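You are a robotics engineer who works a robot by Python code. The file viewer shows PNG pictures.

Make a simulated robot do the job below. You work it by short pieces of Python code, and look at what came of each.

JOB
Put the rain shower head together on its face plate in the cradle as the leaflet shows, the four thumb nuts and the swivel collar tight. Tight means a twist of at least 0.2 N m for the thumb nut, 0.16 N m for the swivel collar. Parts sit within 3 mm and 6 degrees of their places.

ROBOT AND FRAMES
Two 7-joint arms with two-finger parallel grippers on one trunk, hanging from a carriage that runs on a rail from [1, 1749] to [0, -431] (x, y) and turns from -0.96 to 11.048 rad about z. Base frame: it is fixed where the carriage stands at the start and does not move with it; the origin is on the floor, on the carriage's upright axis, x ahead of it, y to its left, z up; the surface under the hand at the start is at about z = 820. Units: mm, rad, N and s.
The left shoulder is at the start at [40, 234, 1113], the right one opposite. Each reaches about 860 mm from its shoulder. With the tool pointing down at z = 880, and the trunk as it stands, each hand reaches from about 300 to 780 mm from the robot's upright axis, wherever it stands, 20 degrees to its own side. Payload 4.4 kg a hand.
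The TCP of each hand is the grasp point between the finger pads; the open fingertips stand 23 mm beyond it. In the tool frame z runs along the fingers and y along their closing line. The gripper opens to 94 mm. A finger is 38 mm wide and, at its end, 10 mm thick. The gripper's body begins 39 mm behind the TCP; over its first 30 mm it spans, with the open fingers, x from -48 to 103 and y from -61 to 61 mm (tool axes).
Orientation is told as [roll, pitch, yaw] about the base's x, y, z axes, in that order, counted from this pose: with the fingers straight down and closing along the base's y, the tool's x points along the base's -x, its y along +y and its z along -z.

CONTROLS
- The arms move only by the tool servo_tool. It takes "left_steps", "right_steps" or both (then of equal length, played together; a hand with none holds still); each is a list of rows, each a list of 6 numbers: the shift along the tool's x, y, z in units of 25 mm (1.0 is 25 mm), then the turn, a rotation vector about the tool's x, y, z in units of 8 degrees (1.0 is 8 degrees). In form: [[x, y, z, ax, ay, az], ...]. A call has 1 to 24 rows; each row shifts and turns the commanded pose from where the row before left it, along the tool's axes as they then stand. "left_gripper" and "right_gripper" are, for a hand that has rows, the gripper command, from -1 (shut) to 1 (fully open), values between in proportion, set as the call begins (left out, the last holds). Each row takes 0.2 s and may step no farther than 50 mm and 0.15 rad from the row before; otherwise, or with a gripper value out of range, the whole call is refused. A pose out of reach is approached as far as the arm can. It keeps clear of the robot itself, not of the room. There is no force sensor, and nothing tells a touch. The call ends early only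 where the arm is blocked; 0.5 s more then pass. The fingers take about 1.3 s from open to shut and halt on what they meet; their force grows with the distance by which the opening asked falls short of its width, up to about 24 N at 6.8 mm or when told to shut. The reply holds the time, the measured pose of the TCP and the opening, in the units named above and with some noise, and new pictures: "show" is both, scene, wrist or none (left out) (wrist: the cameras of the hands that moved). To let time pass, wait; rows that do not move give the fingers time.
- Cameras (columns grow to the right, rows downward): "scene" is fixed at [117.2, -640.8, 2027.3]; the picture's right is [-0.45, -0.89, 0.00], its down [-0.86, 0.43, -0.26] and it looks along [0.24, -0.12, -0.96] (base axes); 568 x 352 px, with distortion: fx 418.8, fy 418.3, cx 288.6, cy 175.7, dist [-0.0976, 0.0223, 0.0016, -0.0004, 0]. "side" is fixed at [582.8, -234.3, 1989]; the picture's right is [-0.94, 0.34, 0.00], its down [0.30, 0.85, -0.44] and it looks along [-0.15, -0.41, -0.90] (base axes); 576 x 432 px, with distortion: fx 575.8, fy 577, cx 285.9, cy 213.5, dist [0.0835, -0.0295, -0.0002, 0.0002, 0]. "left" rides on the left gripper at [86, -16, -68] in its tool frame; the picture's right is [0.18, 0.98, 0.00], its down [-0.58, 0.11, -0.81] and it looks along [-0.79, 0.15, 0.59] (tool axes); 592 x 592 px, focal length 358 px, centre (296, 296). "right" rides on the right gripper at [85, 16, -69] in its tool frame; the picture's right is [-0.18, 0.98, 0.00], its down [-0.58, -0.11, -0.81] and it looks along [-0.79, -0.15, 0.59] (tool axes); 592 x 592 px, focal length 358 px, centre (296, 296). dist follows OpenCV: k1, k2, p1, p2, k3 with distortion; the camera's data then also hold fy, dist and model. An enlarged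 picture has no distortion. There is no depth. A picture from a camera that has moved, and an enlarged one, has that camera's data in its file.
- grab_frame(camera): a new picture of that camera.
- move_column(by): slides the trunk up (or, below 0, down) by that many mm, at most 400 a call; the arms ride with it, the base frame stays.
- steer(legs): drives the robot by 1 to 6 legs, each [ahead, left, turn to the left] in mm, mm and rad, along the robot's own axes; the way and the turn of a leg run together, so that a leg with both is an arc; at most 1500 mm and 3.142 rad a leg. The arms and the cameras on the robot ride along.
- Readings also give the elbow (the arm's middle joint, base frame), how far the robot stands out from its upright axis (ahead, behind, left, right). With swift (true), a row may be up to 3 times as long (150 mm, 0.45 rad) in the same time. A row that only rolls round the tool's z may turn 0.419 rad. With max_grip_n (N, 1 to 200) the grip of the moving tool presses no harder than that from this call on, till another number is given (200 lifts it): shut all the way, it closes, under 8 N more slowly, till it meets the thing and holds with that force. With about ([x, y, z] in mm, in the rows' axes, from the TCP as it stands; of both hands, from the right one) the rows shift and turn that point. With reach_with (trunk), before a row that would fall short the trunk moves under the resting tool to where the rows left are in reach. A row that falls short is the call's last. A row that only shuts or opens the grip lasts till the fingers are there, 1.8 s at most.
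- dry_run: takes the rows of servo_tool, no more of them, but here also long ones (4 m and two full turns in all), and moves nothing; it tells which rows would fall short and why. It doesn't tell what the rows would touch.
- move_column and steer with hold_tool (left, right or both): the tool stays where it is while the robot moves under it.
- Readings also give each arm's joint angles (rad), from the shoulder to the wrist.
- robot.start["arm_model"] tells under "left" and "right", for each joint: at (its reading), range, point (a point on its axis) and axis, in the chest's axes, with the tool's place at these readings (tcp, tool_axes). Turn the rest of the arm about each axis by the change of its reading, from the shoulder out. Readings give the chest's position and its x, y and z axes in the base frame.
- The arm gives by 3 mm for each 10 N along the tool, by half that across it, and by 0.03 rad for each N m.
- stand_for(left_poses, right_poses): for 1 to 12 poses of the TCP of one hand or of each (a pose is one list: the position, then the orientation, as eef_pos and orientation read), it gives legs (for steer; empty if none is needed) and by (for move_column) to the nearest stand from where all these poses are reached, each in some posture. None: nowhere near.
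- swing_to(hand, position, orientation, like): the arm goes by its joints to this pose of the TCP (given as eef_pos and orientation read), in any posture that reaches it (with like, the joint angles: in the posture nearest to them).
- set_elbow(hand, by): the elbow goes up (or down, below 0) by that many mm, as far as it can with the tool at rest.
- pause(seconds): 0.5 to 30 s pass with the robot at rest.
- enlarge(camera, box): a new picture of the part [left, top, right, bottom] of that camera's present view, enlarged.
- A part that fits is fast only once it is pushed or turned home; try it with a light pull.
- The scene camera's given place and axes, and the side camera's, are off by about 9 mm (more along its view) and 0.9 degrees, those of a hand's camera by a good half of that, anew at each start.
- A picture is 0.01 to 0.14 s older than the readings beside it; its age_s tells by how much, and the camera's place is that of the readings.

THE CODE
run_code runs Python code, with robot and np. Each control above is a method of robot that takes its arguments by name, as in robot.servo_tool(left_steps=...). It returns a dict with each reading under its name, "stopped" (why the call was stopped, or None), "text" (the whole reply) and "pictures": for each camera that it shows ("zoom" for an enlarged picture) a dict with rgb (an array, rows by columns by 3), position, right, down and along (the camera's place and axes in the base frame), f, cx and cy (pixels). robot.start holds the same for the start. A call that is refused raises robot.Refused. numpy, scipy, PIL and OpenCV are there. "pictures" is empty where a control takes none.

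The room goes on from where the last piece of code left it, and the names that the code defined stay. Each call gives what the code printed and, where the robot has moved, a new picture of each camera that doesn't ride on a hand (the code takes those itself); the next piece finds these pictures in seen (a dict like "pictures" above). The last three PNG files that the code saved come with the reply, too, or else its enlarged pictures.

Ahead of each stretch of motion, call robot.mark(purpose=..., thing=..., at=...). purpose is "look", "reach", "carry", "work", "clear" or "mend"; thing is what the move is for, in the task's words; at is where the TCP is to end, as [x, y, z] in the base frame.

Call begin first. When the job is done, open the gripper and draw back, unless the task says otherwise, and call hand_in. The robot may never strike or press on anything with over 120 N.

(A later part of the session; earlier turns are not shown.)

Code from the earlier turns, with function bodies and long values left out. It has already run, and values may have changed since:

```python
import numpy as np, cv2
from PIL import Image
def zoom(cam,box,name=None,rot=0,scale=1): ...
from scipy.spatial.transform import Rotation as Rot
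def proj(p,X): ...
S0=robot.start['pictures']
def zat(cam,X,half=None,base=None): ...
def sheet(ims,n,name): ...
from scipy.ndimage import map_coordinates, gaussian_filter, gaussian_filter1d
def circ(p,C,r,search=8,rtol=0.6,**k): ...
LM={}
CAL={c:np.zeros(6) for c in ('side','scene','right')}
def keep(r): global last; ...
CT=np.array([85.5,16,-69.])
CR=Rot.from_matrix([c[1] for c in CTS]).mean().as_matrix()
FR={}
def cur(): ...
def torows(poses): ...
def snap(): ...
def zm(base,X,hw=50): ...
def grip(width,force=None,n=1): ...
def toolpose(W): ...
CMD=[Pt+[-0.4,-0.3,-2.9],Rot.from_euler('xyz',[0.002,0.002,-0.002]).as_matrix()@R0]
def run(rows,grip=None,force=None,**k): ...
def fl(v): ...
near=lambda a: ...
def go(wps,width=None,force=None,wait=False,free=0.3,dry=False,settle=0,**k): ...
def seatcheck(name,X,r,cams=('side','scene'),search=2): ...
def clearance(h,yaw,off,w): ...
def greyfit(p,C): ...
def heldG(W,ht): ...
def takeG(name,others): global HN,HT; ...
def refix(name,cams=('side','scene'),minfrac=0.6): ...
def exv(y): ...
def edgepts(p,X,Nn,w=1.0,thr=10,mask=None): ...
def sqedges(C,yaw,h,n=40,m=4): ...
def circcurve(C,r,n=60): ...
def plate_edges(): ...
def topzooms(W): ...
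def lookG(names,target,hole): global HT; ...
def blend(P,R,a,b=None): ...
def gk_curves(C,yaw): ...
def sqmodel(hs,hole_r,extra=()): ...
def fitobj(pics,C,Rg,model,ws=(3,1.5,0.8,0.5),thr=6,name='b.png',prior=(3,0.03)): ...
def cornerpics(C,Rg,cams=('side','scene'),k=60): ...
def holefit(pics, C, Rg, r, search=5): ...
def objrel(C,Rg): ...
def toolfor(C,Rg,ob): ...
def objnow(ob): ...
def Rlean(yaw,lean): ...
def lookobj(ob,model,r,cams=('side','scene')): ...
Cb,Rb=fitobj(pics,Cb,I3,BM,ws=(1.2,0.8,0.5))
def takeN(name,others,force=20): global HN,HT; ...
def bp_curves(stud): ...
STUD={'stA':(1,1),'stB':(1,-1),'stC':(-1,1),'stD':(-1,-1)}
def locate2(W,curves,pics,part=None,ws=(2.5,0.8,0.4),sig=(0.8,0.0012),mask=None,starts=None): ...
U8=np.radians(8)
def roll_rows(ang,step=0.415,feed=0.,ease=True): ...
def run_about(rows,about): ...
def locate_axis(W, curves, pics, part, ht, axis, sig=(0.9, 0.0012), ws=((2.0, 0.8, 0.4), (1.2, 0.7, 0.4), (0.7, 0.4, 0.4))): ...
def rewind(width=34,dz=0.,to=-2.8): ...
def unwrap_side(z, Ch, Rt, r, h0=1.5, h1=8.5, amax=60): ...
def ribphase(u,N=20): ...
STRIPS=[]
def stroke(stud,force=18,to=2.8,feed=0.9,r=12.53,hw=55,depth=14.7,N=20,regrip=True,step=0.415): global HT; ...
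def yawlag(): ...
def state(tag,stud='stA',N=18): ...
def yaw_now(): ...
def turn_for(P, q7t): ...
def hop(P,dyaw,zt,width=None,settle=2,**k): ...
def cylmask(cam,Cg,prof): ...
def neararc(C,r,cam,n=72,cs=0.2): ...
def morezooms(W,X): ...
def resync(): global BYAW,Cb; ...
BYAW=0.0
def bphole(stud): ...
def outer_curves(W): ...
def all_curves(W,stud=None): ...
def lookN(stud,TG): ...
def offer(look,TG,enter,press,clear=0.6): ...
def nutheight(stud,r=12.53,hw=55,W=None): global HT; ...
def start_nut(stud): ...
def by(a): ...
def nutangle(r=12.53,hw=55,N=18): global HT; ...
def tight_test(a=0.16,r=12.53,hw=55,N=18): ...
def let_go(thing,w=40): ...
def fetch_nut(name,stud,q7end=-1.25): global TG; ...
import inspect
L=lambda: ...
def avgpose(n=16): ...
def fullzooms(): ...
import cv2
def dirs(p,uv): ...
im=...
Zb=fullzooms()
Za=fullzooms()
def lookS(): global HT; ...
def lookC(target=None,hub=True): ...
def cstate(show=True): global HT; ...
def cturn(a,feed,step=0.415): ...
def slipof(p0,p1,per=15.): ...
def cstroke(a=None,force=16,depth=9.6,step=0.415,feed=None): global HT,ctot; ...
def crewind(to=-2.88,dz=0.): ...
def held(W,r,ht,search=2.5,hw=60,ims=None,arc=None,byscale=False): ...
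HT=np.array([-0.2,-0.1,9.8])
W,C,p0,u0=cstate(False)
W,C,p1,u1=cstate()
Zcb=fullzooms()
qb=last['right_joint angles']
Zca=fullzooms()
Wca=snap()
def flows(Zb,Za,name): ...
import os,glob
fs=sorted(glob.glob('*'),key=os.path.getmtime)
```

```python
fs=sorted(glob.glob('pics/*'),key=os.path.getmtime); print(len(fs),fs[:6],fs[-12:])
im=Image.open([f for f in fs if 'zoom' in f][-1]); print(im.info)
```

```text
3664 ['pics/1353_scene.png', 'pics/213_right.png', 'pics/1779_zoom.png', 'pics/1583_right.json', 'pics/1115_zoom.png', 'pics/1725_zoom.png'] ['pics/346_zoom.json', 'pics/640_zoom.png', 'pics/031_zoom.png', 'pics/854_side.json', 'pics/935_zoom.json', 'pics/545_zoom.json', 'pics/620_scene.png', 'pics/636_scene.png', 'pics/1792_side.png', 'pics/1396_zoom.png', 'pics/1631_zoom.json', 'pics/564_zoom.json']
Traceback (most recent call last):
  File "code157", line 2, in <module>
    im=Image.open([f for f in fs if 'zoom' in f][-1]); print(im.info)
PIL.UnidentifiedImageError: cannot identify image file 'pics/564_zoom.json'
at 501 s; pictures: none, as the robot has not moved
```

```python
import json
print(open('pics/1631_zoom.json').read())
IDX=[]
for f in glob.glob('pics/*_zoom.json'):
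    j=json.load(open(f)); n_=int(os.path.basename(f).split('_')[0]); j['n']=n_; IDX.append(j)
IDX.sort(key=lambda j:j['n'])
sel={k:[] for k in STUD}
for j in IDX:
    if abs(j['f']-358*592/110)<15 and j['position'][2]<1000:
        R_=np.array([j['right'],j['down'],j['along']]).T; Rt_=R_@CR.T; P_=np.array(j['position'])-Rt_@CT
        for k in STUD:
            if np.linalg.norm((P_-LM[k])[:2])<6 and 885<P_[2]<900: sel[k].append((j['n'],round(P_[2],1),round(np.degrees(np.arctan2(Rt_[1,0],Rt_[0,0])))))
for k in sel: print(k,sel[k])
```

```text
{"position": [310.9, -686.6, 959.0], "right": [0.9792, 0.203, 0.0], "down": [0.1201, -0.5793, 0.8063], "along": [0.1637, -0.7894, -0.5916], "f": 1058.1, "cx": 876.2, "cy": 432.2, "age_s": 0.087}
stA [(935, np.float64(896.7), 31), (936, np.float64(896.7), 31), (944, np.float64(894.1), 31), (945, np.float64(894.1), 31), (953, np.float64(894.1), 74), (954, np.float64(894.1), 74), (956, np.float64(894.1), 74), (963, np.float64(893.4), 35), (971, np.float64(892.9), 35), (975, np.float64(891.9), 34), (981, np.float64(891.9), 34), (985, np.float64(891.6), 34), (993, np.float64(890.9), 34), (996, np.float64(891.0), 73), (1000, np.float64(889.6), 34), (1007, np.float64(891.3), 34), (1010, np.float64(888.7), 74), (1012, np.float64(888.7), 74), (1018, np.float64(888.7), 74), (1022, np.float64(888.7), 74), (1025, np.float64(888.6), 74), (1029, np.float64(888.6), 74), (1032, np.float64(888.5), 64), (1036, np.float64(888.5), 64), (1045, np.float64(887.8), 64), (1049, np.float64(887.8), 64)]
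stB [(1283, np.float64(894.1), -82), (1287, np.float64(894.2), 36), (1297, np.float64(893.3), 2), (1307, np.float64(893.4), 2), (1310, np.float64(893.0), 35), (1313, np.float64(893.9), 2), (1323, np.float64(892.0), 2), (1326, np.float64(892.1), 35), (1329, np.float64(890.9), 2), (1340, np.float64(890.4), 2), (1343, np.float64(891.0), 35), (1346, np.float64(891.6), 1), (1357, np.float64(890.9), 1), (1360, np.float64(889.6), 60), (1362, np.float64(889.6), 60), (1365, np.float64(888.8), 51), (1367, np.float64(888.8), 51), (1377, np.float64(888.8), 51), (1380, np.float64(889.6), 40), (1383, np.float64(889.6), 40), (1386, np.float64(889.8), 30), (1390, np.float64(890.7), 91), (1401, np.float64(890.0), 91), (1404, np.float64(889.4), 58), (1406, np.float64(889.4), 58), (1409, np.float64(890.5), 48)]
stC [(1465, np.float64(894.2), 16), (1468, np.float64(894.2), 16), (1479, np.float64(894.5), 104), (1489, np.float64(892.9), 69), (1500, np.float64(893.9), 68), (1503, np.float64(892.4), 106), (1506, np.float64(891.9), 72), (1516, np.float64(893.7), 72), (1519, np.float64(892.5), 106), (1522, np.float64(892.6), 72), (1533, np.float64(891.8), 71), (1536, np.float64(891.7), 104), (1539, np.float64(889.2), 74), (1550, np.float64(892.6), 73), (1553, np.float64(890.1), 111), (1555, np.float64(890.1), 111), (1558, np.float64(891.4), 101), (1560, np.float64(891.4), 101), (1606, np.float64(890.5), 152), (1616, np.float64(890.8), 152), (1619, np.float64(890.5), 121), (1626, np.float64(890.5), 121), (1629, np.float64(890.0), 112)]
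stD [(1126, np.float64(894.0), -32), (1130, np.float64(892.7), 106), (1140, np.float64(893.8), 27), (1150, np.float64(894.5), 27), (1153, np.float64(893.8), 137), (1156, np.float64(892.8), 31), (1167, np.float64(891.4), 31), (1170, np.float64(891.9), 47), (1173, np.float64(891.0), 31), (1183, np.float64(892.0), 31), (1186, np.float64(890.3), 47), (1189, np.float64(891.7), 31), (1200, np.float64(892.0), 77), (1203, np.float64(889.7), 70), (1205, np.float64(889.7), 70), (1208, np.float64(890.0), 61), (1210, np.float64(890.0), 61)]
at 501 s; pictures: none, as the robot has not moved
```

```python
J={j['n']:j for j in IDX}
def loadz(n_):
    j=J[n_]; p={k:np.array(j[k],float) for k in('position','right','down','along')}; p.update(f=j['f'],cx=j['cx'],cy=j['cy'],rgb=np.array(Image.open('pics/%03d_zoom.png'%n_).convert('RGB'))); return p
def nutview(n_,stud):
    p=loadz(n_); Rc=np.array([p['right'],p['down'],p['along']]).T
    Rt=Rc@CR.T; Pt=p['position']-Rt@CT
    # express everything in the tool frame, flipped so that z is up, with the calibrated camera
    Rcal=CR@Rot.from_rotvec(CAL['right'][3:]).as_matrix(); F=np.diag([-1,1,-1.]); Rq=F@Rcal
    q=dict(p); q['position']=F@(CT+CR@CAL['right'][:3]); q['right'],q['down'],q['along']=Rq.T
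    f=circ(q,np.array([0,0,-14.7]),12.53,search=3.5,rtol=.38,w=.6); C=q['position']+(f['C']-q['position'])*12.53/f['r']
    f=circ(q,C,12.53,search=0,w=.4); C=q['position']+(f['C']-q['position'])*12.53/f['r']
    # rectify on the plane of the nut's top
    g=np.arange(-5,5,0.025); X=C+np.stack(np.broadcast_arrays(g[:,None],g[None,:],0*g[:,None]),-1)
    uv=proj(q,X).astype(np.float32); im=cv2.remap(q['rgb'],uv[...,0]-.5,uv[...,1]-.5,cv2.INTER_CUBIC)
    v=q['position']-C; return im,np.hypot(v[0],v[1])/v[2],C,q
sets={'stA':[1000,1007,1010,1022,1032,1049],'stD':[1186,1189,1200,1203,1208,1210],'stB':[1343,1357,1360,1380,1386,1409],'stC':[1536,1550,1553,1558,1619,1629]}
ims=[]; NV={}
for k,l in sets.items():
    for n_ in l:
        im,tn,C_,q=nutview(n_,k); NV[n_]=(im,tn,C_,q); im=im.copy(); cv2.putText(im,'%s %d tan %.3f'%(k,n_,tn),(5,390),0,0.6,(255,0,0),1); ims.append(cv2.resize(im,(300,300)))
sheet(ims,6,'a.png')
```

```text
at 501 s; pictures: a.png
```

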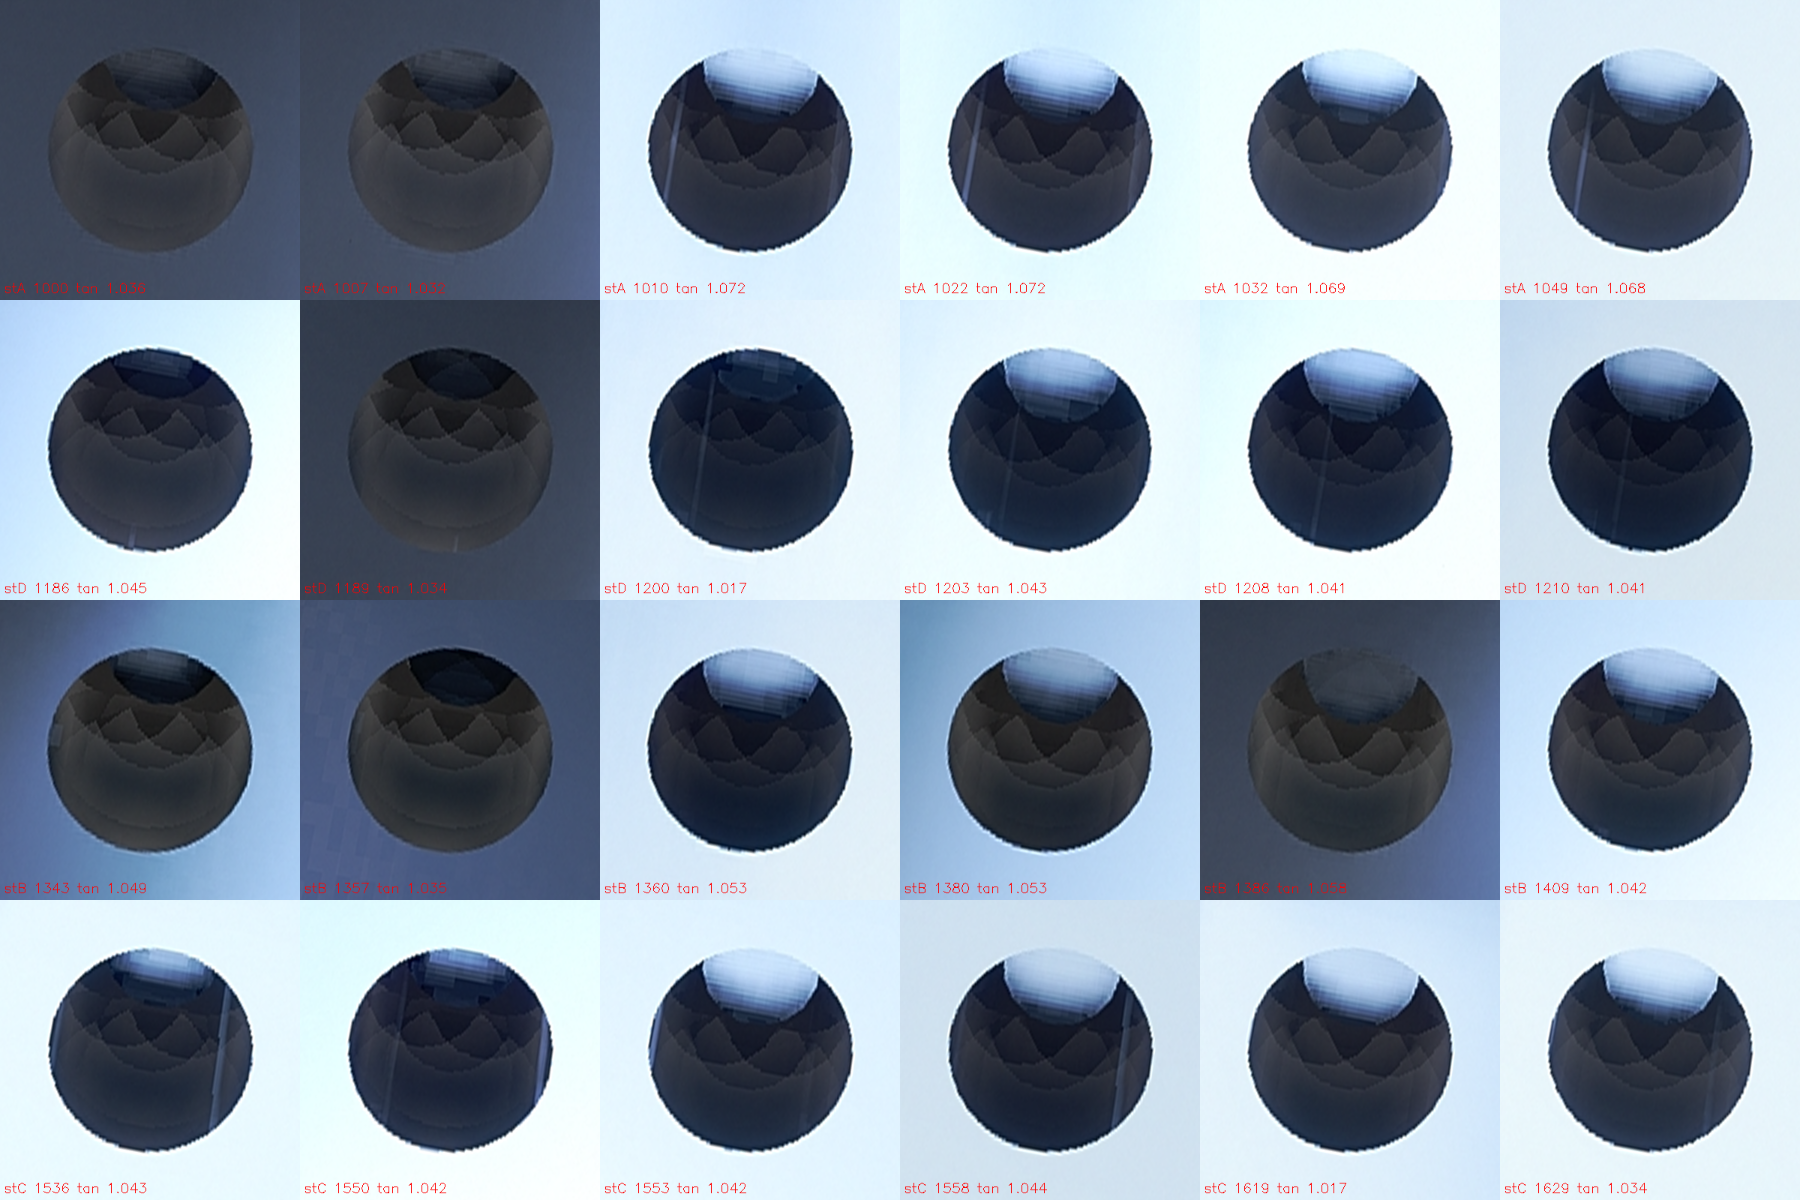

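```python
from scipy.ndimage import map_coordinates,gaussian_filter
def tipdepth(n_):
    im,tn,C,q=NV[n_]; g=np.log(gaussian_filter(q['rgb'].astype(float).mean(2),0.6)+12)
    def samp(X): uv=proj(q,X); return map_coordinates(g,[uv[...,1]-.5,uv[...,0]-.5],order=1)
    # centre of the hole, from its rim
    f=circ(q,C,3.39,search=0.2,rtol=0.1,w=0.25); C=f['C']
    v=q['position']-C; a0=np.arctan2(v[1],v[0])+np.pi; a=a0+np.radians(np.linspace(-62,62,60)); U=np.stack([np.cos(a),np.sin(a),0*a],1)
    hs=np.arange(2.3,4.2,0.01); best=[]
    for r in (1.95,):
        sc=[np.mean(np.abs(samp(C-[0,0,h]+U*(r-0.05))-samp(C-[0,0,h]+U*(r+0.05)))) for h in hs]; sc=gaussian_filter1d(sc,2); best.append((hs[np.argmax(sc)],sc.max()))
    return round(best[0][0],2),round(best[0][1],2),round(f['r'],2)
for k,l in sets.items(): print(k,[(n_,)+tuple(float(x) for x in tipdepth(n_)) for n_ in l])
```

```text
stA [(1000, 3.26, 0.13, 3.4), (1007, 3.26, 0.13, 3.41), (1010, 3.13, 0.18, 3.39), (1022, 2.67, 0.18, 3.39), (1032, 2.7, 0.17, 3.39), (1049, 2.69, 0.2, 3.38)]
stD [(1186, 3.59, 0.24, 3.39), (1189, 3.6, 0.28, 3.4), (1200, 3.57, 0.13, 3.38), (1203, 2.79, 0.26, 3.38), (1208, 2.82, 0.26, 3.38), (1210, 2.82, 0.27, 3.38)]
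stB [(1343, 3.42, 0.39, 3.4), (1357, 3.39, 0.38, 3.4), (1360, 3.16, 0.18, 3.39), (1380, 3.18, 0.14, 3.39), (1386, 2.72, 0.08, 3.39), (1409, 3.29, 0.18, 3.39)]
stC [(1536, 4.08, 0.19, 3.38), (1550, 4.2, 0.14, 3.39), (1553, 2.71, 0.28, 3.38), (1558, 2.71, 0.34, 3.38), (1619, 2.71, 0.23, 3.39), (1629, 2.71, 0.19, 3.39)]
at 501 s; pictures: none, as the robot has not moved
```

```python
ims=[]
for k,n_ in [('stA',1022),('stA',1049),('stD',1203),('stD',1210),('stB',1360),('stB',1380),('stB',1390),('stB',1409),('stC',1553),('stC',1606),('stC',1619),('stC',1629)]:
    if n_ not in NV: NV[n_]=nutview(n_,k)
    im,tn,C,q=NV[n_]; f=circ(q,C,3.39,search=0.2,rtol=0.1,w=0.25); C=f['C']
    # rectify on the plane 2.7 mm under the top, so that a tip at that depth is centred
    g=np.arange(-2.25,2.25,0.01); X=C-[0,0,2.7]+np.stack(np.broadcast_arrays(g[:,None],g[None,:],0*g[:,None]),-1)
    uv=proj(q,X).astype(np.float32); r_=cv2.remap(q['rgb'],uv[...,0]-.5,uv[...,1]-.5,cv2.INTER_CUBIC).astype(float)
    r_=(np.clip(r_/110,0,1)**0.8*255).astype(np.uint8)
    for a in np.arange(0,6.283,0.15): cv2.circle(r_,(int(225+195*np.cos(a)),int(225+195*np.sin(a))),1,(255,0,0),-1)
    cv2.putText(r_,'%s %d'%(k,n_),(5,20),0,0.7,(255,0,0),2); ims.append(r_)
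sheet(ims,4,'a.png')
```

```text
at 501 s; pictures: a.png
```

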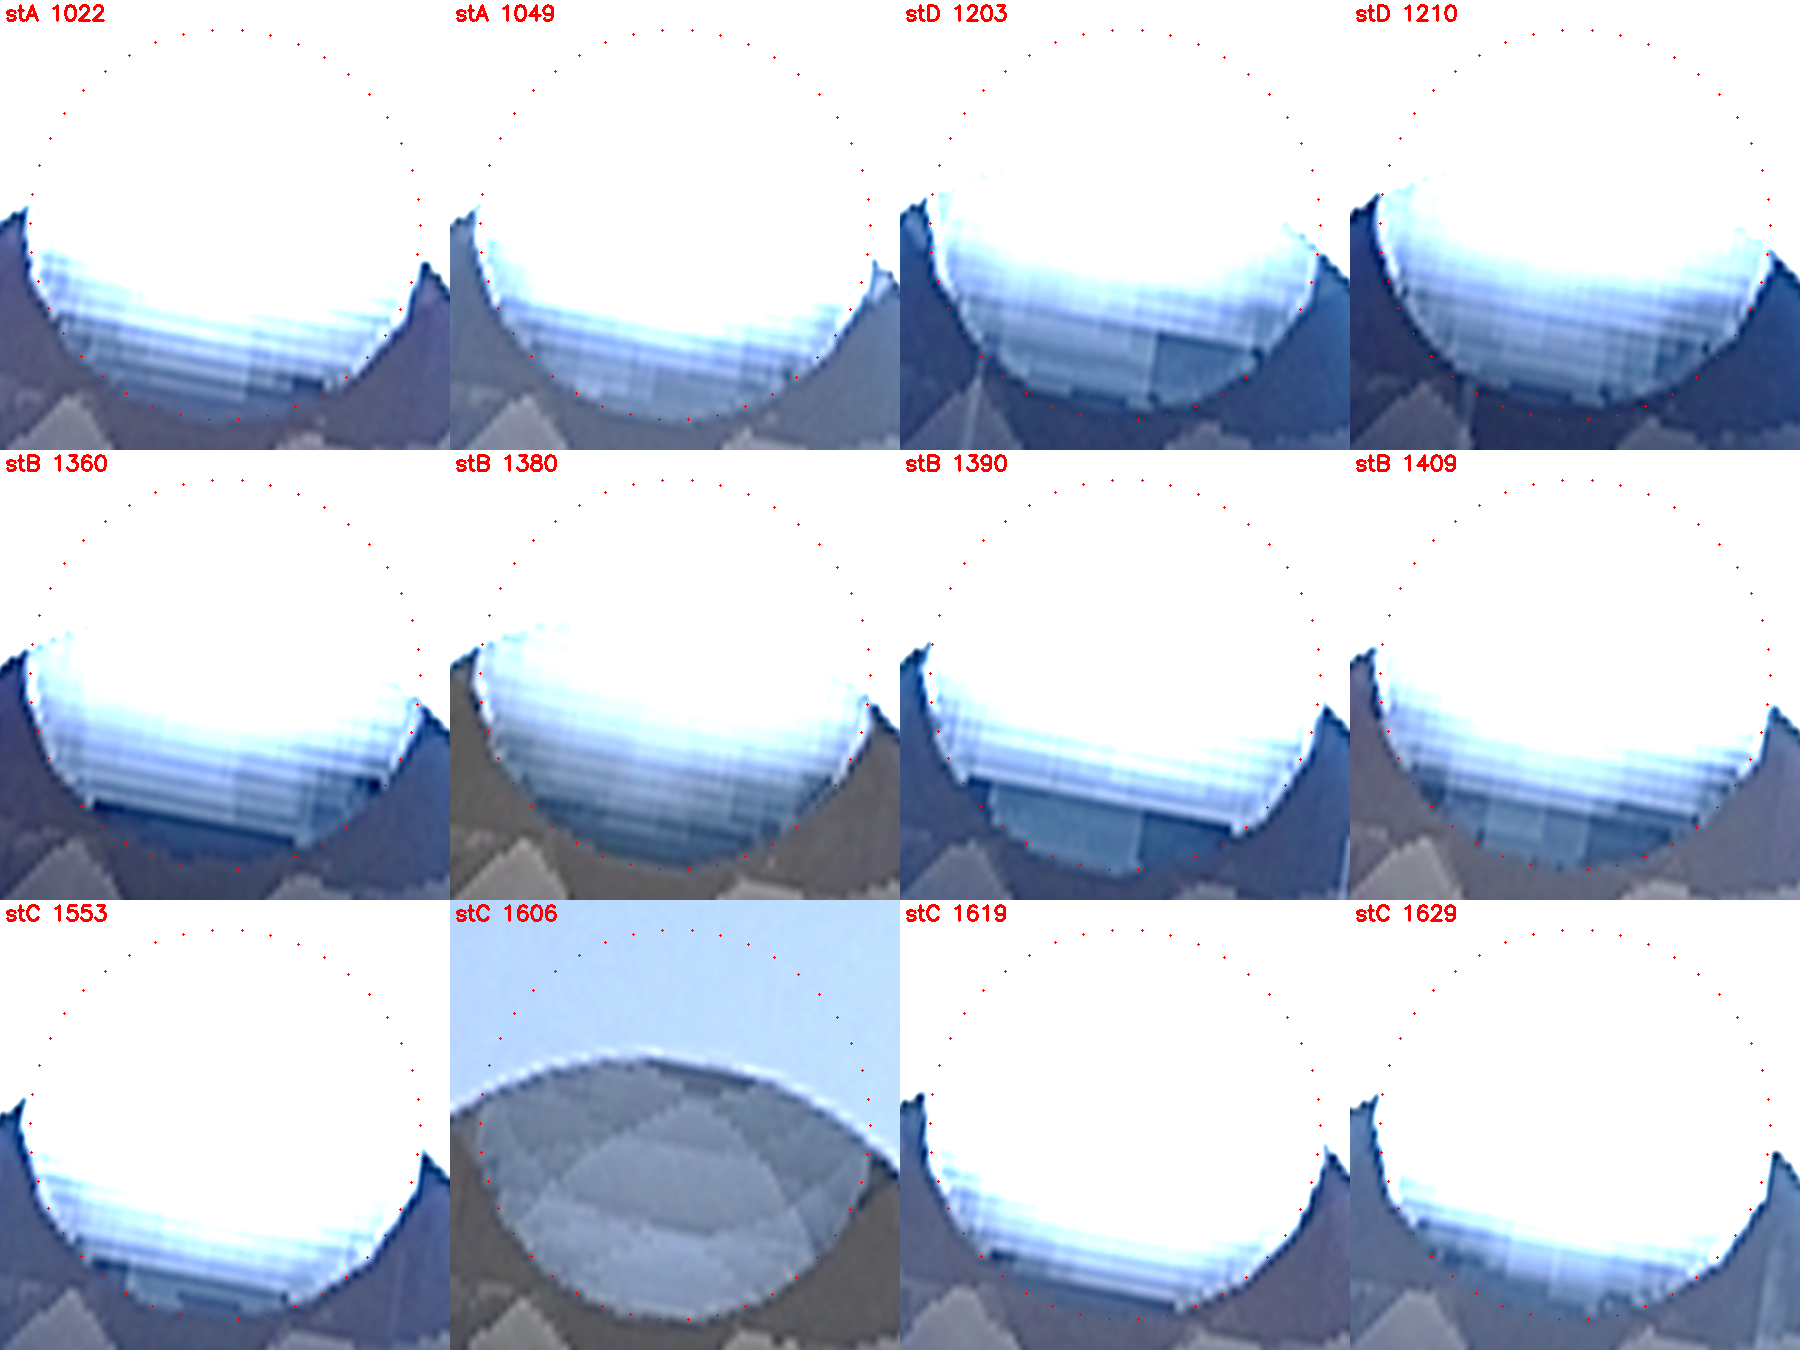

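```python
blend(*toolpose(Wca),0.3)
stud='stD'; Pn=np.array([*LM[stud][:2],Cb[2]+12.9+13.5])
dyaw,q2=turn_for(Pn,1.0); print(dyaw,q2,np.degrees(np.arctan2(CMD[1][1,0],CMD[1][0,0])))
dyaw=float(np.clip(dyaw,0,1.3))
robot.mark(purpose='reach',thing='thumb nut',at=fl(Pn))
hop(Pn,dyaw,966,settle=3)
resync()
MARKS=['m1','m3','m4']; HT=np.array([0,0,13.5])
W=snap(); Pt,Rt=toolpose(W); HT=Rt.T@(LM['m2']-Pt); W,C=nutheight(stud,W=W); print(HT)
```

```text
0.9562178454832748 [ 0.4332  1.8304 -1.7869  1.9423  1.0489 -0.2583 -0.0108] 121.14609180271357
13 rows; err [-0.6 -0.4 -3.3] [-0.002 -0.007 -0.001] t 503.3 w 63.6 q [0.461, 1.81, -1.817, 1.929, 0.998, -0.258, 1.045]
fit: pts 451 inl 449 C [ 408.6  -850.08  863.94] rot [-0.0004 -0.0007 -0.0075]
back plate moved [ 0.56 -0.03 -0.23]
studs: n 6 [-0.0478  0.0665 -0.006 ]
held [ 326.87 -930.5   877.07] in tool [ 1.24  0.54 10.22] by scale [ 0.46  0.43 10.95] dr -0.113 frac 0.9
frame 241 circles 0 edge pts 81 inl 77 corr [0.91 0.38 0.5 ] [ 0.0013 -0.0004 -0.0014]
TOP over back plate 12.69 act-cmd [ 0.5   0.07 -1.77] []
[ 0.4589  0.4322 10.9495]
at 503 s; pictures: scene, side, b.png, a.png
```

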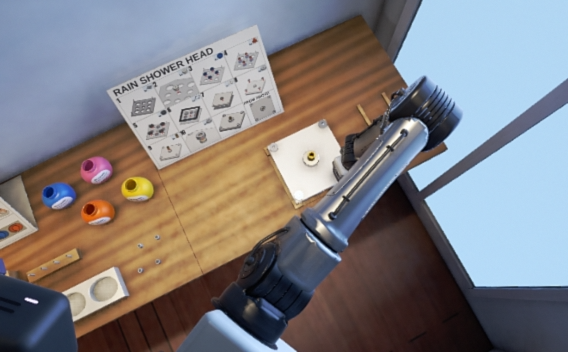

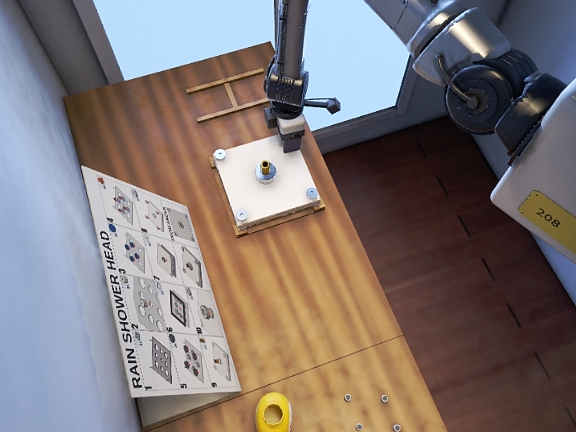

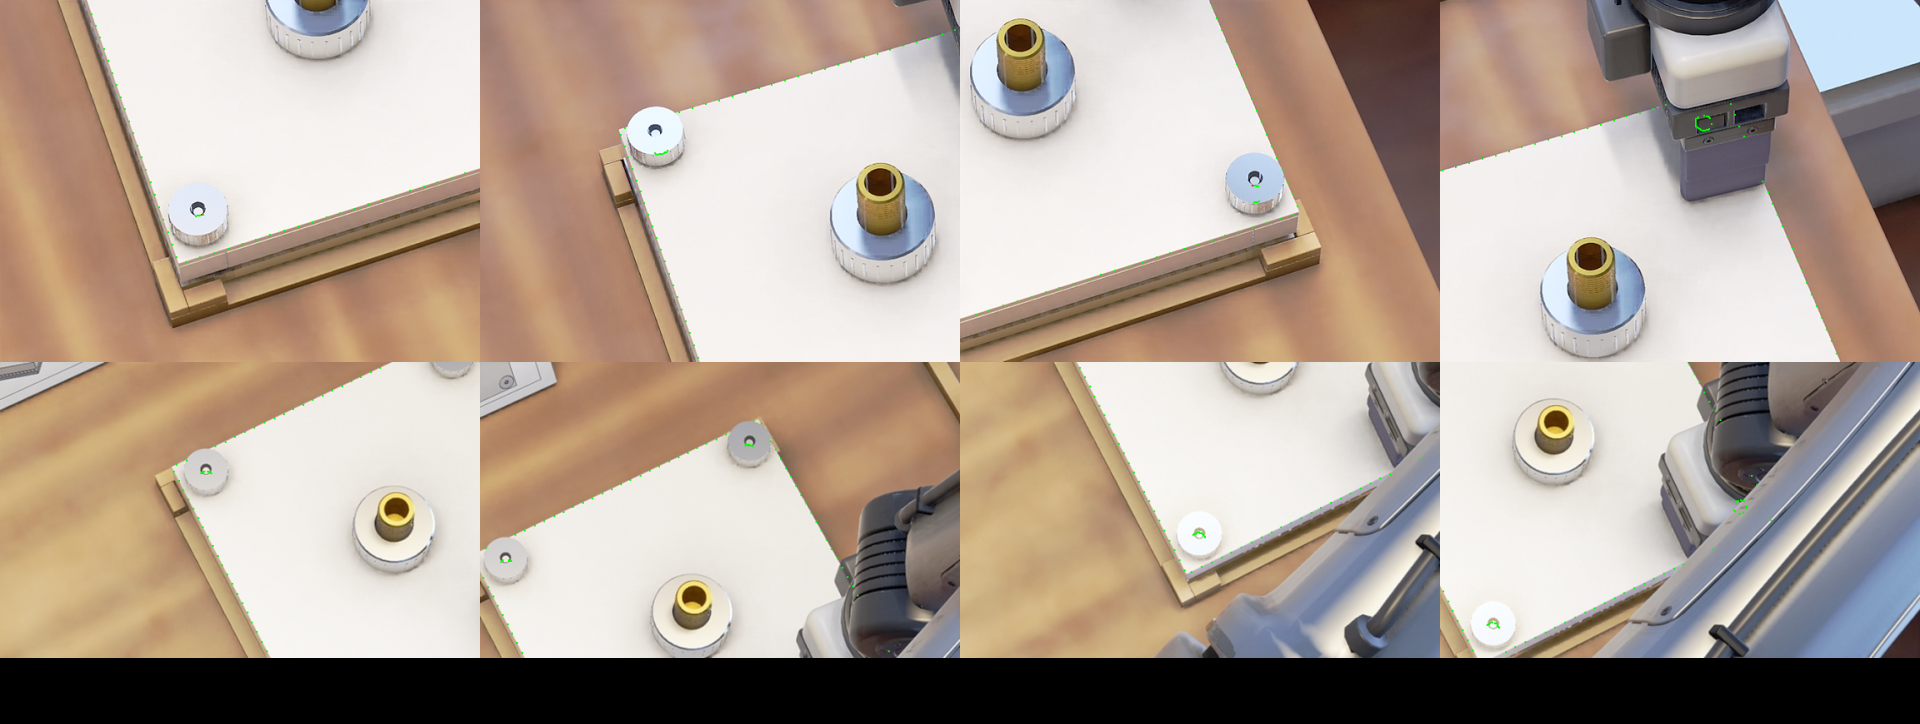

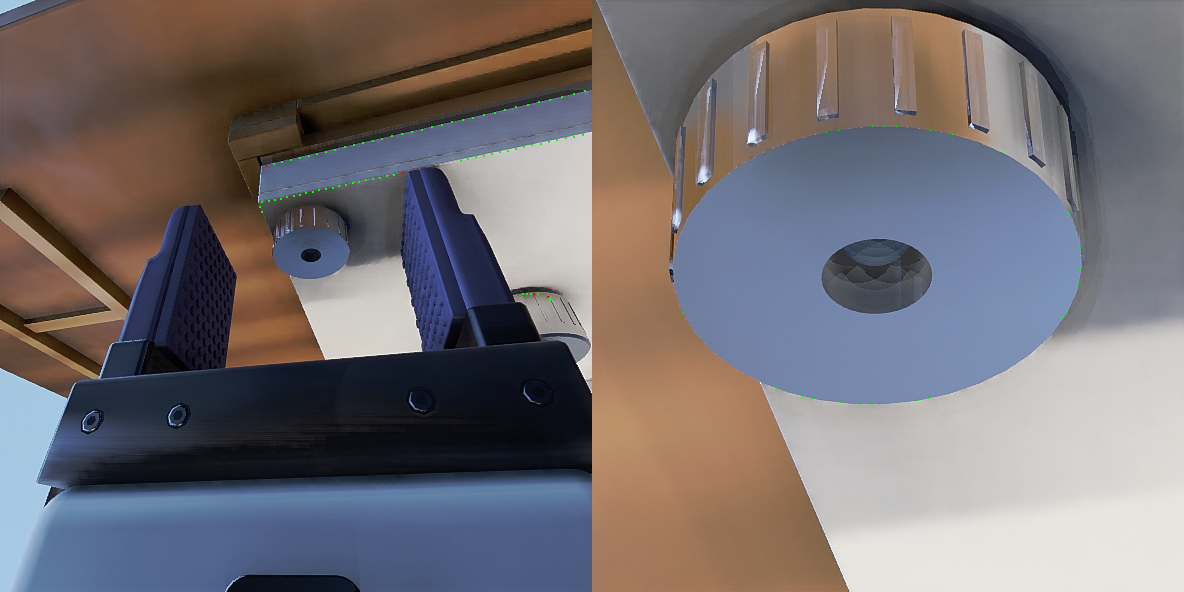

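```python
def tipnow(ht=None):
    W=snap(); Pt,Rt=toolpose(W); p=zm(W,Pt+Rt@HT,55)
    Rcal=CR@Rot.from_rotvec(CAL['right'][3:]).as_matrix(); F=np.diag([-1,1,-1.]); Rq=F@Rcal
    q=dict(rgb=p['rgb'],f=p['f'],cx=p['cx'],cy=p['cy']); q['position']=F@(CT+CR@CAL['right'][:3]); q['right'],q['down'],q['along']=Rq.T
    f=circ(q,F@HT,12.53,search=2.5,rtol=.38,w=.6); C=q['position']+(f['C']-q['position'])*12.53/f['r']
    f=circ(q,C,12.53,search=0,w=.4); C=q['position']+(f['C']-q['position'])*12.53/f['r']
    NV['now']=(None,0,C,q); print('tip depth',tipdepth('now'))
    C=circ(q,C,3.39,search=0.2,rtol=0.1,w=0.25)['C']
    g=np.arange(-2.25,2.25,0.01); X=C-[0,0,2.7]+np.stack(np.broadcast_arrays(g[:,None],g[None,:],0*g[:,None]),-1)
    uv=proj(q,X).astype(np.float32); r_=cv2.remap(q['rgb'],uv[...,0]-.5,uv[...,1]-.5,cv2.INTER_CUBIC).astype(float)
    r_=(np.clip(r_/130,0,1)**0.8*255).astype(np.uint8)
    for a in np.arange(0,6.283,0.15): cv2.circle(r_,(int(225+195*np.cos(a)),int(225+195*np.sin(a))),1,(255,0,0),-1)
    return r_
TP=[tipnow()]; sheet(TP,1,'a.png')
```

```text
tip depth (np.float64(2.77), np.float64(0.24), np.float64(3.41))
at 503 s; pictures: a.png
```

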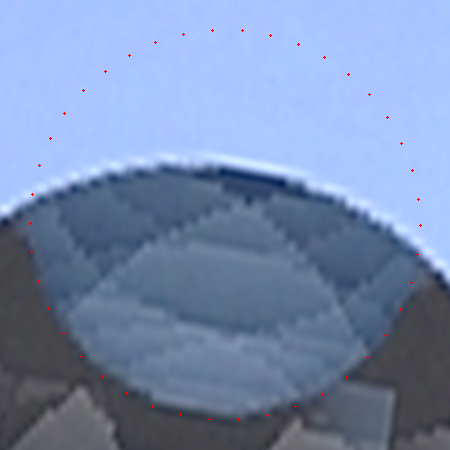

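```python
robot.mark(purpose='work',thing='thumb nut',at=fl(Pn))
Pt,Rt=toolpose(W); blend(Pt,Rt,0.7)
d=np.array([HT[0]*0.7,HT[1]*0.7,-1.8]); run(torows([tuple(CMD),(CMD[0]+CMD[1]@d,CMD[1])]),-1.0,200); HT=np.array([0.1,0,13.0]); grip(None,200)
p0,u0=nutangle(); l0=yawlag(); y0=cur()[1].copy()
rr=run_about([[0,0,0,0,0,0.95/7/U8]]*7+[[0.]*6],[HT[0],HT[1],0])
p1,u1=nutangle(); print('turn 54.4 deg; slip mod 20:',round((p0-p1)%20,1),'lag',l0,yawlag(),rr['right_joint angles'],rr['right_grip_width'])
TP.append(tipnow())
ok=tight_test(0.18); TP.append(tipnow()); sheet(TP,3,'a.png')
```

```text
grip 23.9 [329.9, -931.7, 889.3] 504.5
held [ 329.11 -931.77  876.3 ] in tool [ 0.79 -0.15 13.  ] by scale [ 0.86 -0.14 12.94] dr 0.009 frac 0.76
held [ 328.6  -930.18  877.37] in tool [-0.41 -0.11 12.93] by scale [-0.56 -0.13 13.07] dr -0.021 frac 0.83
turn 54.4 deg; slip mod 20: 18.5 lag -0.0006 0.0014 [0.688, 1.843, -1.979, 1.937, 1.119, -0.328, 1.831] 23.9
tip depth (np.float64(2.71), np.float64(0.27), np.float64(3.38))
held [ 328.66 -930.32  877.23] in tool [-0.57 -0.14 13.07] by scale [-0.56 -0.14 13.06] dr 0.001 frac 0.82
held [ 328.51 -929.95  877.63] in tool [-0.41 -0.05 13.06] by scale [-0.78 -0.1  13.41] dr -0.052 frac 0.86
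TEST hand turned 10.3 deg, pads slipped 9.5 deg; q7 1.99 lag 0.0064
tip depth (np.float64(2.69), np.float64(0.31), np.float64(3.38))
at 508 s; pictures: scene, side, n.png, ribs.png, a.png
```

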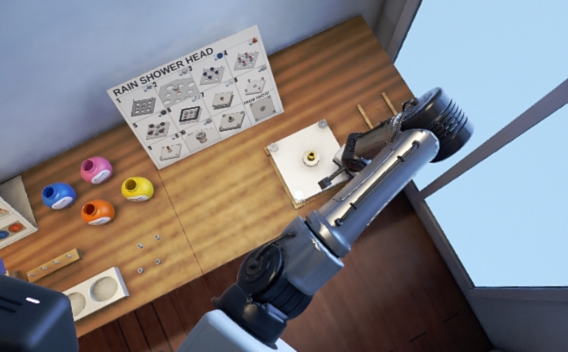

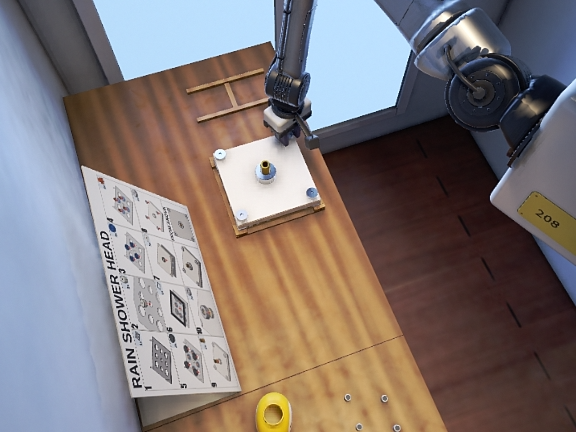

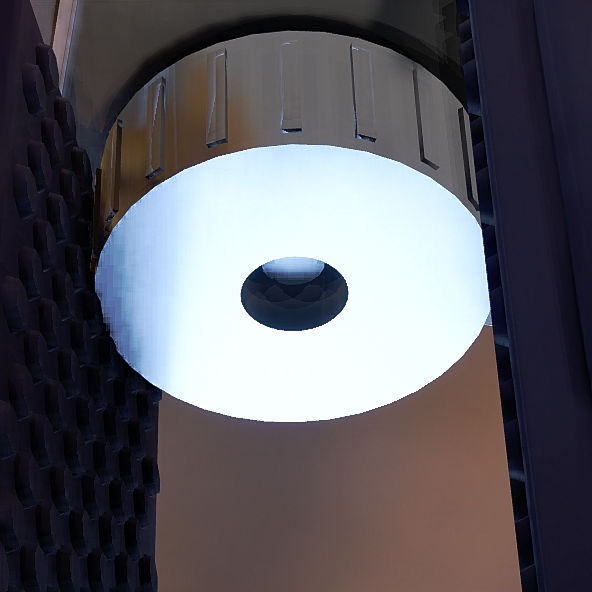

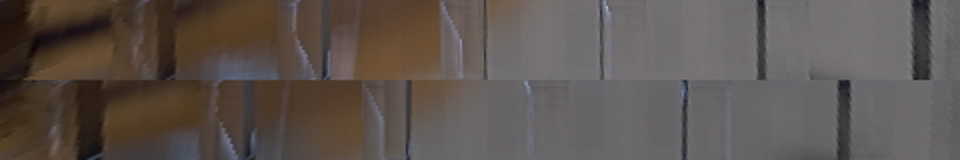

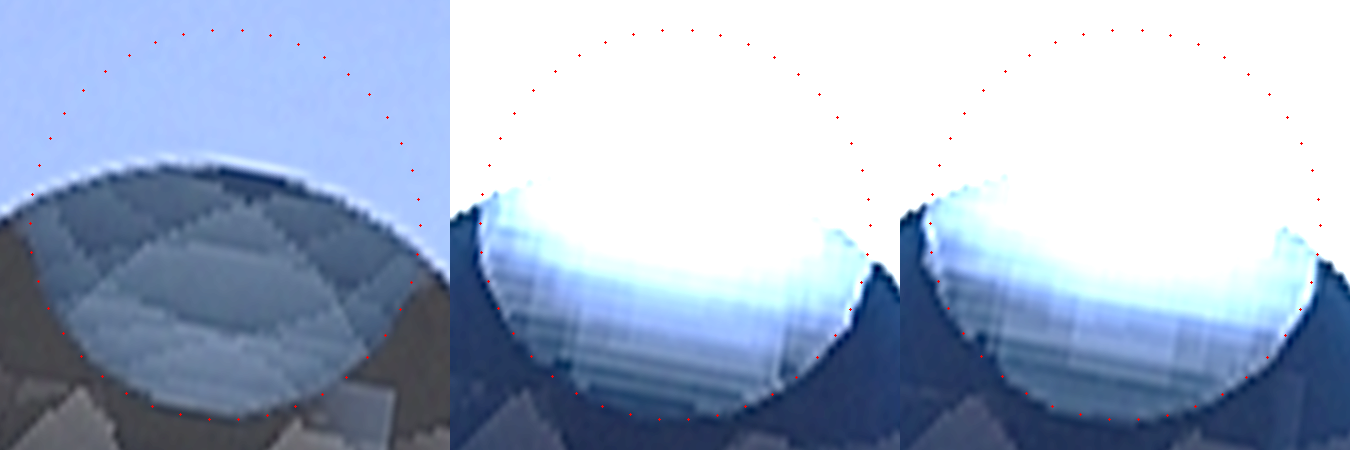

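```python
LOG=[]
p,u=nutangle(); LOG.append((0,yawlag(),last['right_joint angles'],last['right_grip_width'],p))
for i in range(4):
    rr=run_about([[0,0,0,0,0,0.055/U8]]*2+[[0.]*6],[HT[0],HT[1],0]); p,u=nutangle()
    LOG.append((round(0.11*(i+1),2),yawlag(),rr['right_joint angles'],rr['right_grip_width'],p))
    if yawlag()>0.0095: break
for a,b in zip(LOG,[LOG[0]]+LOG): print(a[:4],'slip',round((b[4]-a[4]+5)%20-5,1))
TP.append(tipnow())
```

```text
held [ 328.59 -930.3   877.29] in tool [-0.78 -0.1  13.41] by scale [-0.78 -0.1  13.41] dr 0.0 frac 0.86
held [ 328.54 -930.16  877.39] in tool [ 0.13 -0.08 13.41] by scale [-0.09 -0.11 13.62] dr -0.032 frac 0.83
held [ 329.33 -930.43  877.58] in tool [-0.49 -0.03 13.62] by scale [-0.68 -0.06 13.8 ] dr -0.027 frac 0.81
held [ 329.36 -930.6   877.5 ] in tool [-0.09 -0.09 13.8 ] by scale [ 0.02 -0.07 13.7 ] dr 0.016 frac 0.82
held [ 328.62 -930.76  877.2 ] in tool [ 0.98 -0.1  13.7 ] by scale [ 0.71 -0.14 13.97] dr -0.04 frac 0.79
(0, 0.0064, [0.726, 1.848, -2.009, 1.937, 1.127, -0.332, 1.99], 23.9) slip 0.0
Traceback (most recent call last):
  File "code165", line 7, in <module>
    for a,b in zip(LOG,[LOG[0]]+LOG): print(a[:4],'slip',round((b[4]-a[4]+5)%20-5,1))
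                                            ~^^^^
KeyError: slice(None, 4, None)
at 511 s; pictures: scene, side, n.png
```

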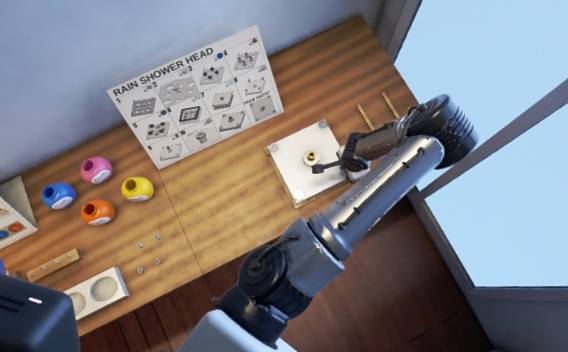

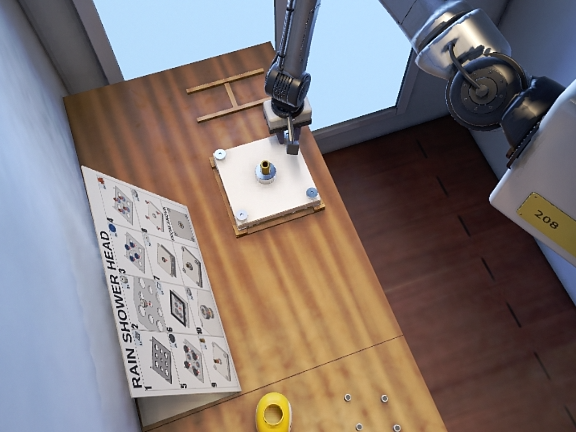

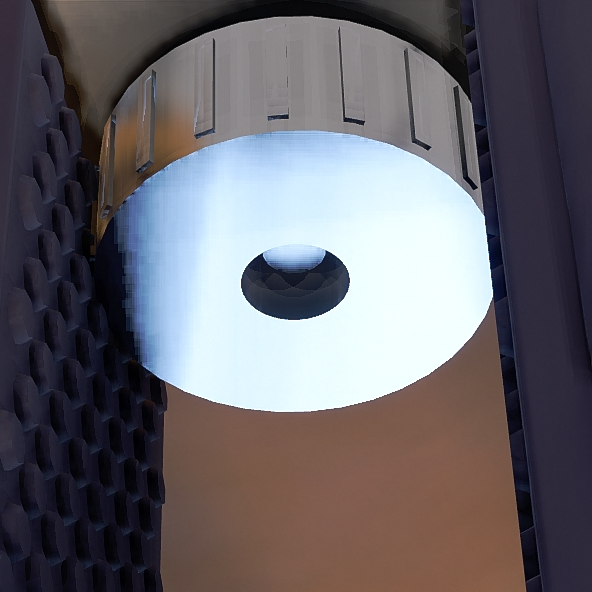

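```python
TL=[x for x in LOG if isinstance(x,tuple)]
for a,b in zip(TL,[TL[0]]+TL): print(a[:4],'slip',round((b[4]-a[4]+5)%20-5,1))
print(last['right_elbow'],last['stands out'],cur()[0]-CMD[0],Rot.from_matrix(cur()[1]@CMD[1].T).as_rotvec())
TP.append(tipnow())
```

```text
(0, 0.0064, [0.726, 1.848, -2.009, 1.937, 1.127, -0.332, 1.99], 23.9) slip 0.0
(0.11, 0.0014, [0.752, 1.854, -2.028, 1.937, 1.126, -0.339, 2.098], 23.9) slip 6.5
(0.22, 0.0004, [0.778, 1.857, -2.047, 1.941, 1.121, -0.346, 2.204], 23.8) slip 5.6
(0.33, 0.0014, [0.808, 1.873, -2.059, 1.946, 1.143, -0.365, 2.283], 23.8) slip 5.3
(0.44, 0.0024, [0.833, 1.876, -2.073, 1.946, 1.143, -0.379, 2.386], 23.8) slip 5.9
[229.4, -981.7, 1359.6] [639.0, 101.0, 493.0, 674.0] [ 0.1713 -0.5357  0.7544] [-0.0029 -0.0022  0.0024]
tip depth (np.float64(2.7), np.float64(0.43), np.float64(3.38))
at 511 s; pictures: 2065_zoom.png
```

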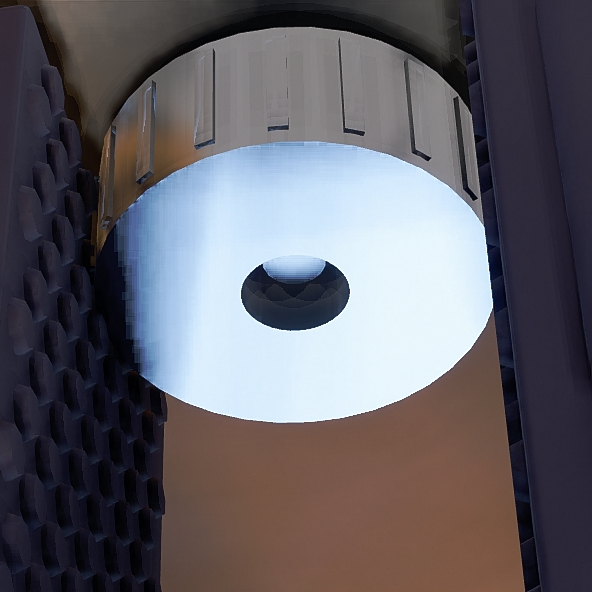

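```python
LOG=[]
qb=last['right_joint angles']; lb=yawlag()
Pend=np.array([300.,-890.,1030.])
robot.mark(purpose='clear',thing='thumb nut',at=fl(Pend)); grip(40)
print(qb,last['right_joint angles'],lb,yawlag())
P0,Ra=CMD
wps=[([P0[0],P0[1],975.],Ra),(Pend,Ra)]
go(wps,dry=True)
go(wps,width=94,settle=1)
```

```text
grip 39.9 [328.3, -932.3, 891.1] 511.8
[0.833, 1.876, -2.073, 1.946, 1.143, -0.379, 2.386] [0.831, 1.878, -2.072, 1.948, 1.145, -0.38, 2.384] 0.0024 0.0014
6 every row is in reach
7 rows; err [ 0.3 -1.  -0.8] [-0.005 -0.     0.001] t 513.3 w 93.7 q [0.749, 2.248, -1.785, 2.328, 1.292, -0.6, 2.258]
at 513 s; pictures: scene, side
```

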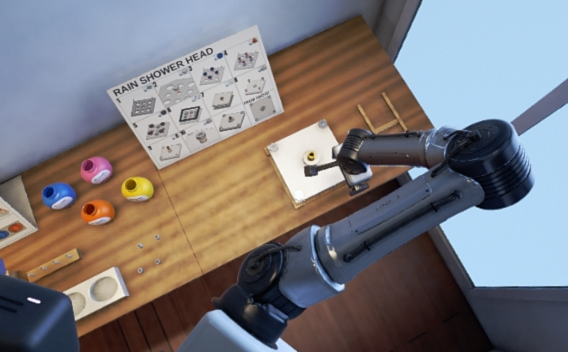

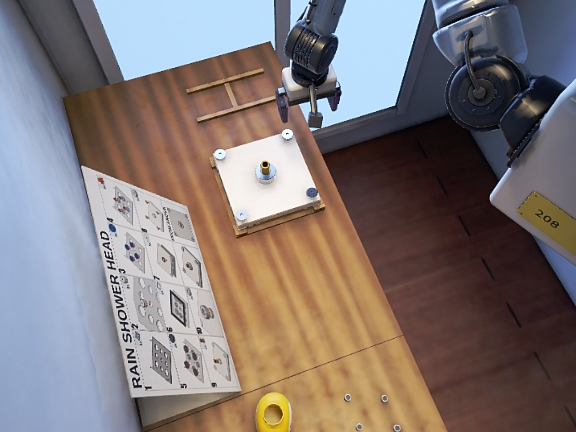

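```python
print(last['right_elbow'],last['right_eef_pos'],last['stands out'])
resync(); print('back plate',Cb,BYAW)
seatcheck('swivel',np.array([Cb[0],Cb[1],914.3]),6.95)
seatcheck('collar',np.array([Cb[0],Cb[1],887.5]),22.0,search=1.5)
for k in('m1','m2','m3','m4'): seatcheck(k,LM[k],12.53,search=1.5)
now={c:robot.grab_frame(camera=c)['pictures'][c] for c in('scene','side')}
sheet([S0['scene']['rgb'],now['scene']['rgb'],S0['side']['rgb'],now['side']['rgb']],2,'b.png')
W=snap(); z=zat('side',Cb+[0,0,5],half=72)
sheet([z['rgb'],W['rgb']],2,'a.png')
```

```text
[139.9, -964.4, 1463.8] [300.3, -891.0, 1029.2] [638.0, 184.0, 492.0, 621.0]
fit: pts 473 inl 470 C [ 408.57 -850.11  863.98] rot [-0.0004 -0.0008 -0.0066]
back plate moved [-0.03 -0.03 -0.19]
studs: n 6 [-0.0872  0.0122 -0.0055]
back plate [ 408.571 -850.111  864.169] -0.006644769397967979
swivel side offset [-0.19  0.04] dr -0.02 frac 1.0
swivel scene offset [-0.21 -0.16] dr -0.1 frac 1.0
 3d offset [-0.14 -0.21 -0.22] [0.05 0.05]
collar side offset [-0.18  0.81] dr 0.64 frac 0.71
collar scene offset [ 0.16 -0.46] dr 0.39 frac 0.74
 3d offset [ 0.05 -0.27 -0.94] [0.55 0.55]
m1 side offset [0.13 0.13] dr -0.07 frac 0.93
m1 scene offset [ 0.02 -0.14] dr 0.02 frac 0.85
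 3d offset [ 0.18 -0.19 -0.42] [0.05 0.05]
m2 side offset [-0.01 -0.  ] dr 0.0 frac 0.97
m2 scene hidden
m3 side offset [-0.03 -0.06] dr -0.02 frac 0.97
m3 scene offset [ 0.07 -0.14] dr -0.07 frac 0.72
 3d offset [ 0.06 -0.14  0.07] [0.05 0.05]
m4 side offset [0.13 0.12] dr -0.12 frac 0.97
m4 scene offset [0.04 0.01] dr 0.08 frac 1.0
 3d offset [ 0.13 -0.07 -0.24] [0. 0.]
at 513 s; pictures: seat.png, b.png, a.png
```

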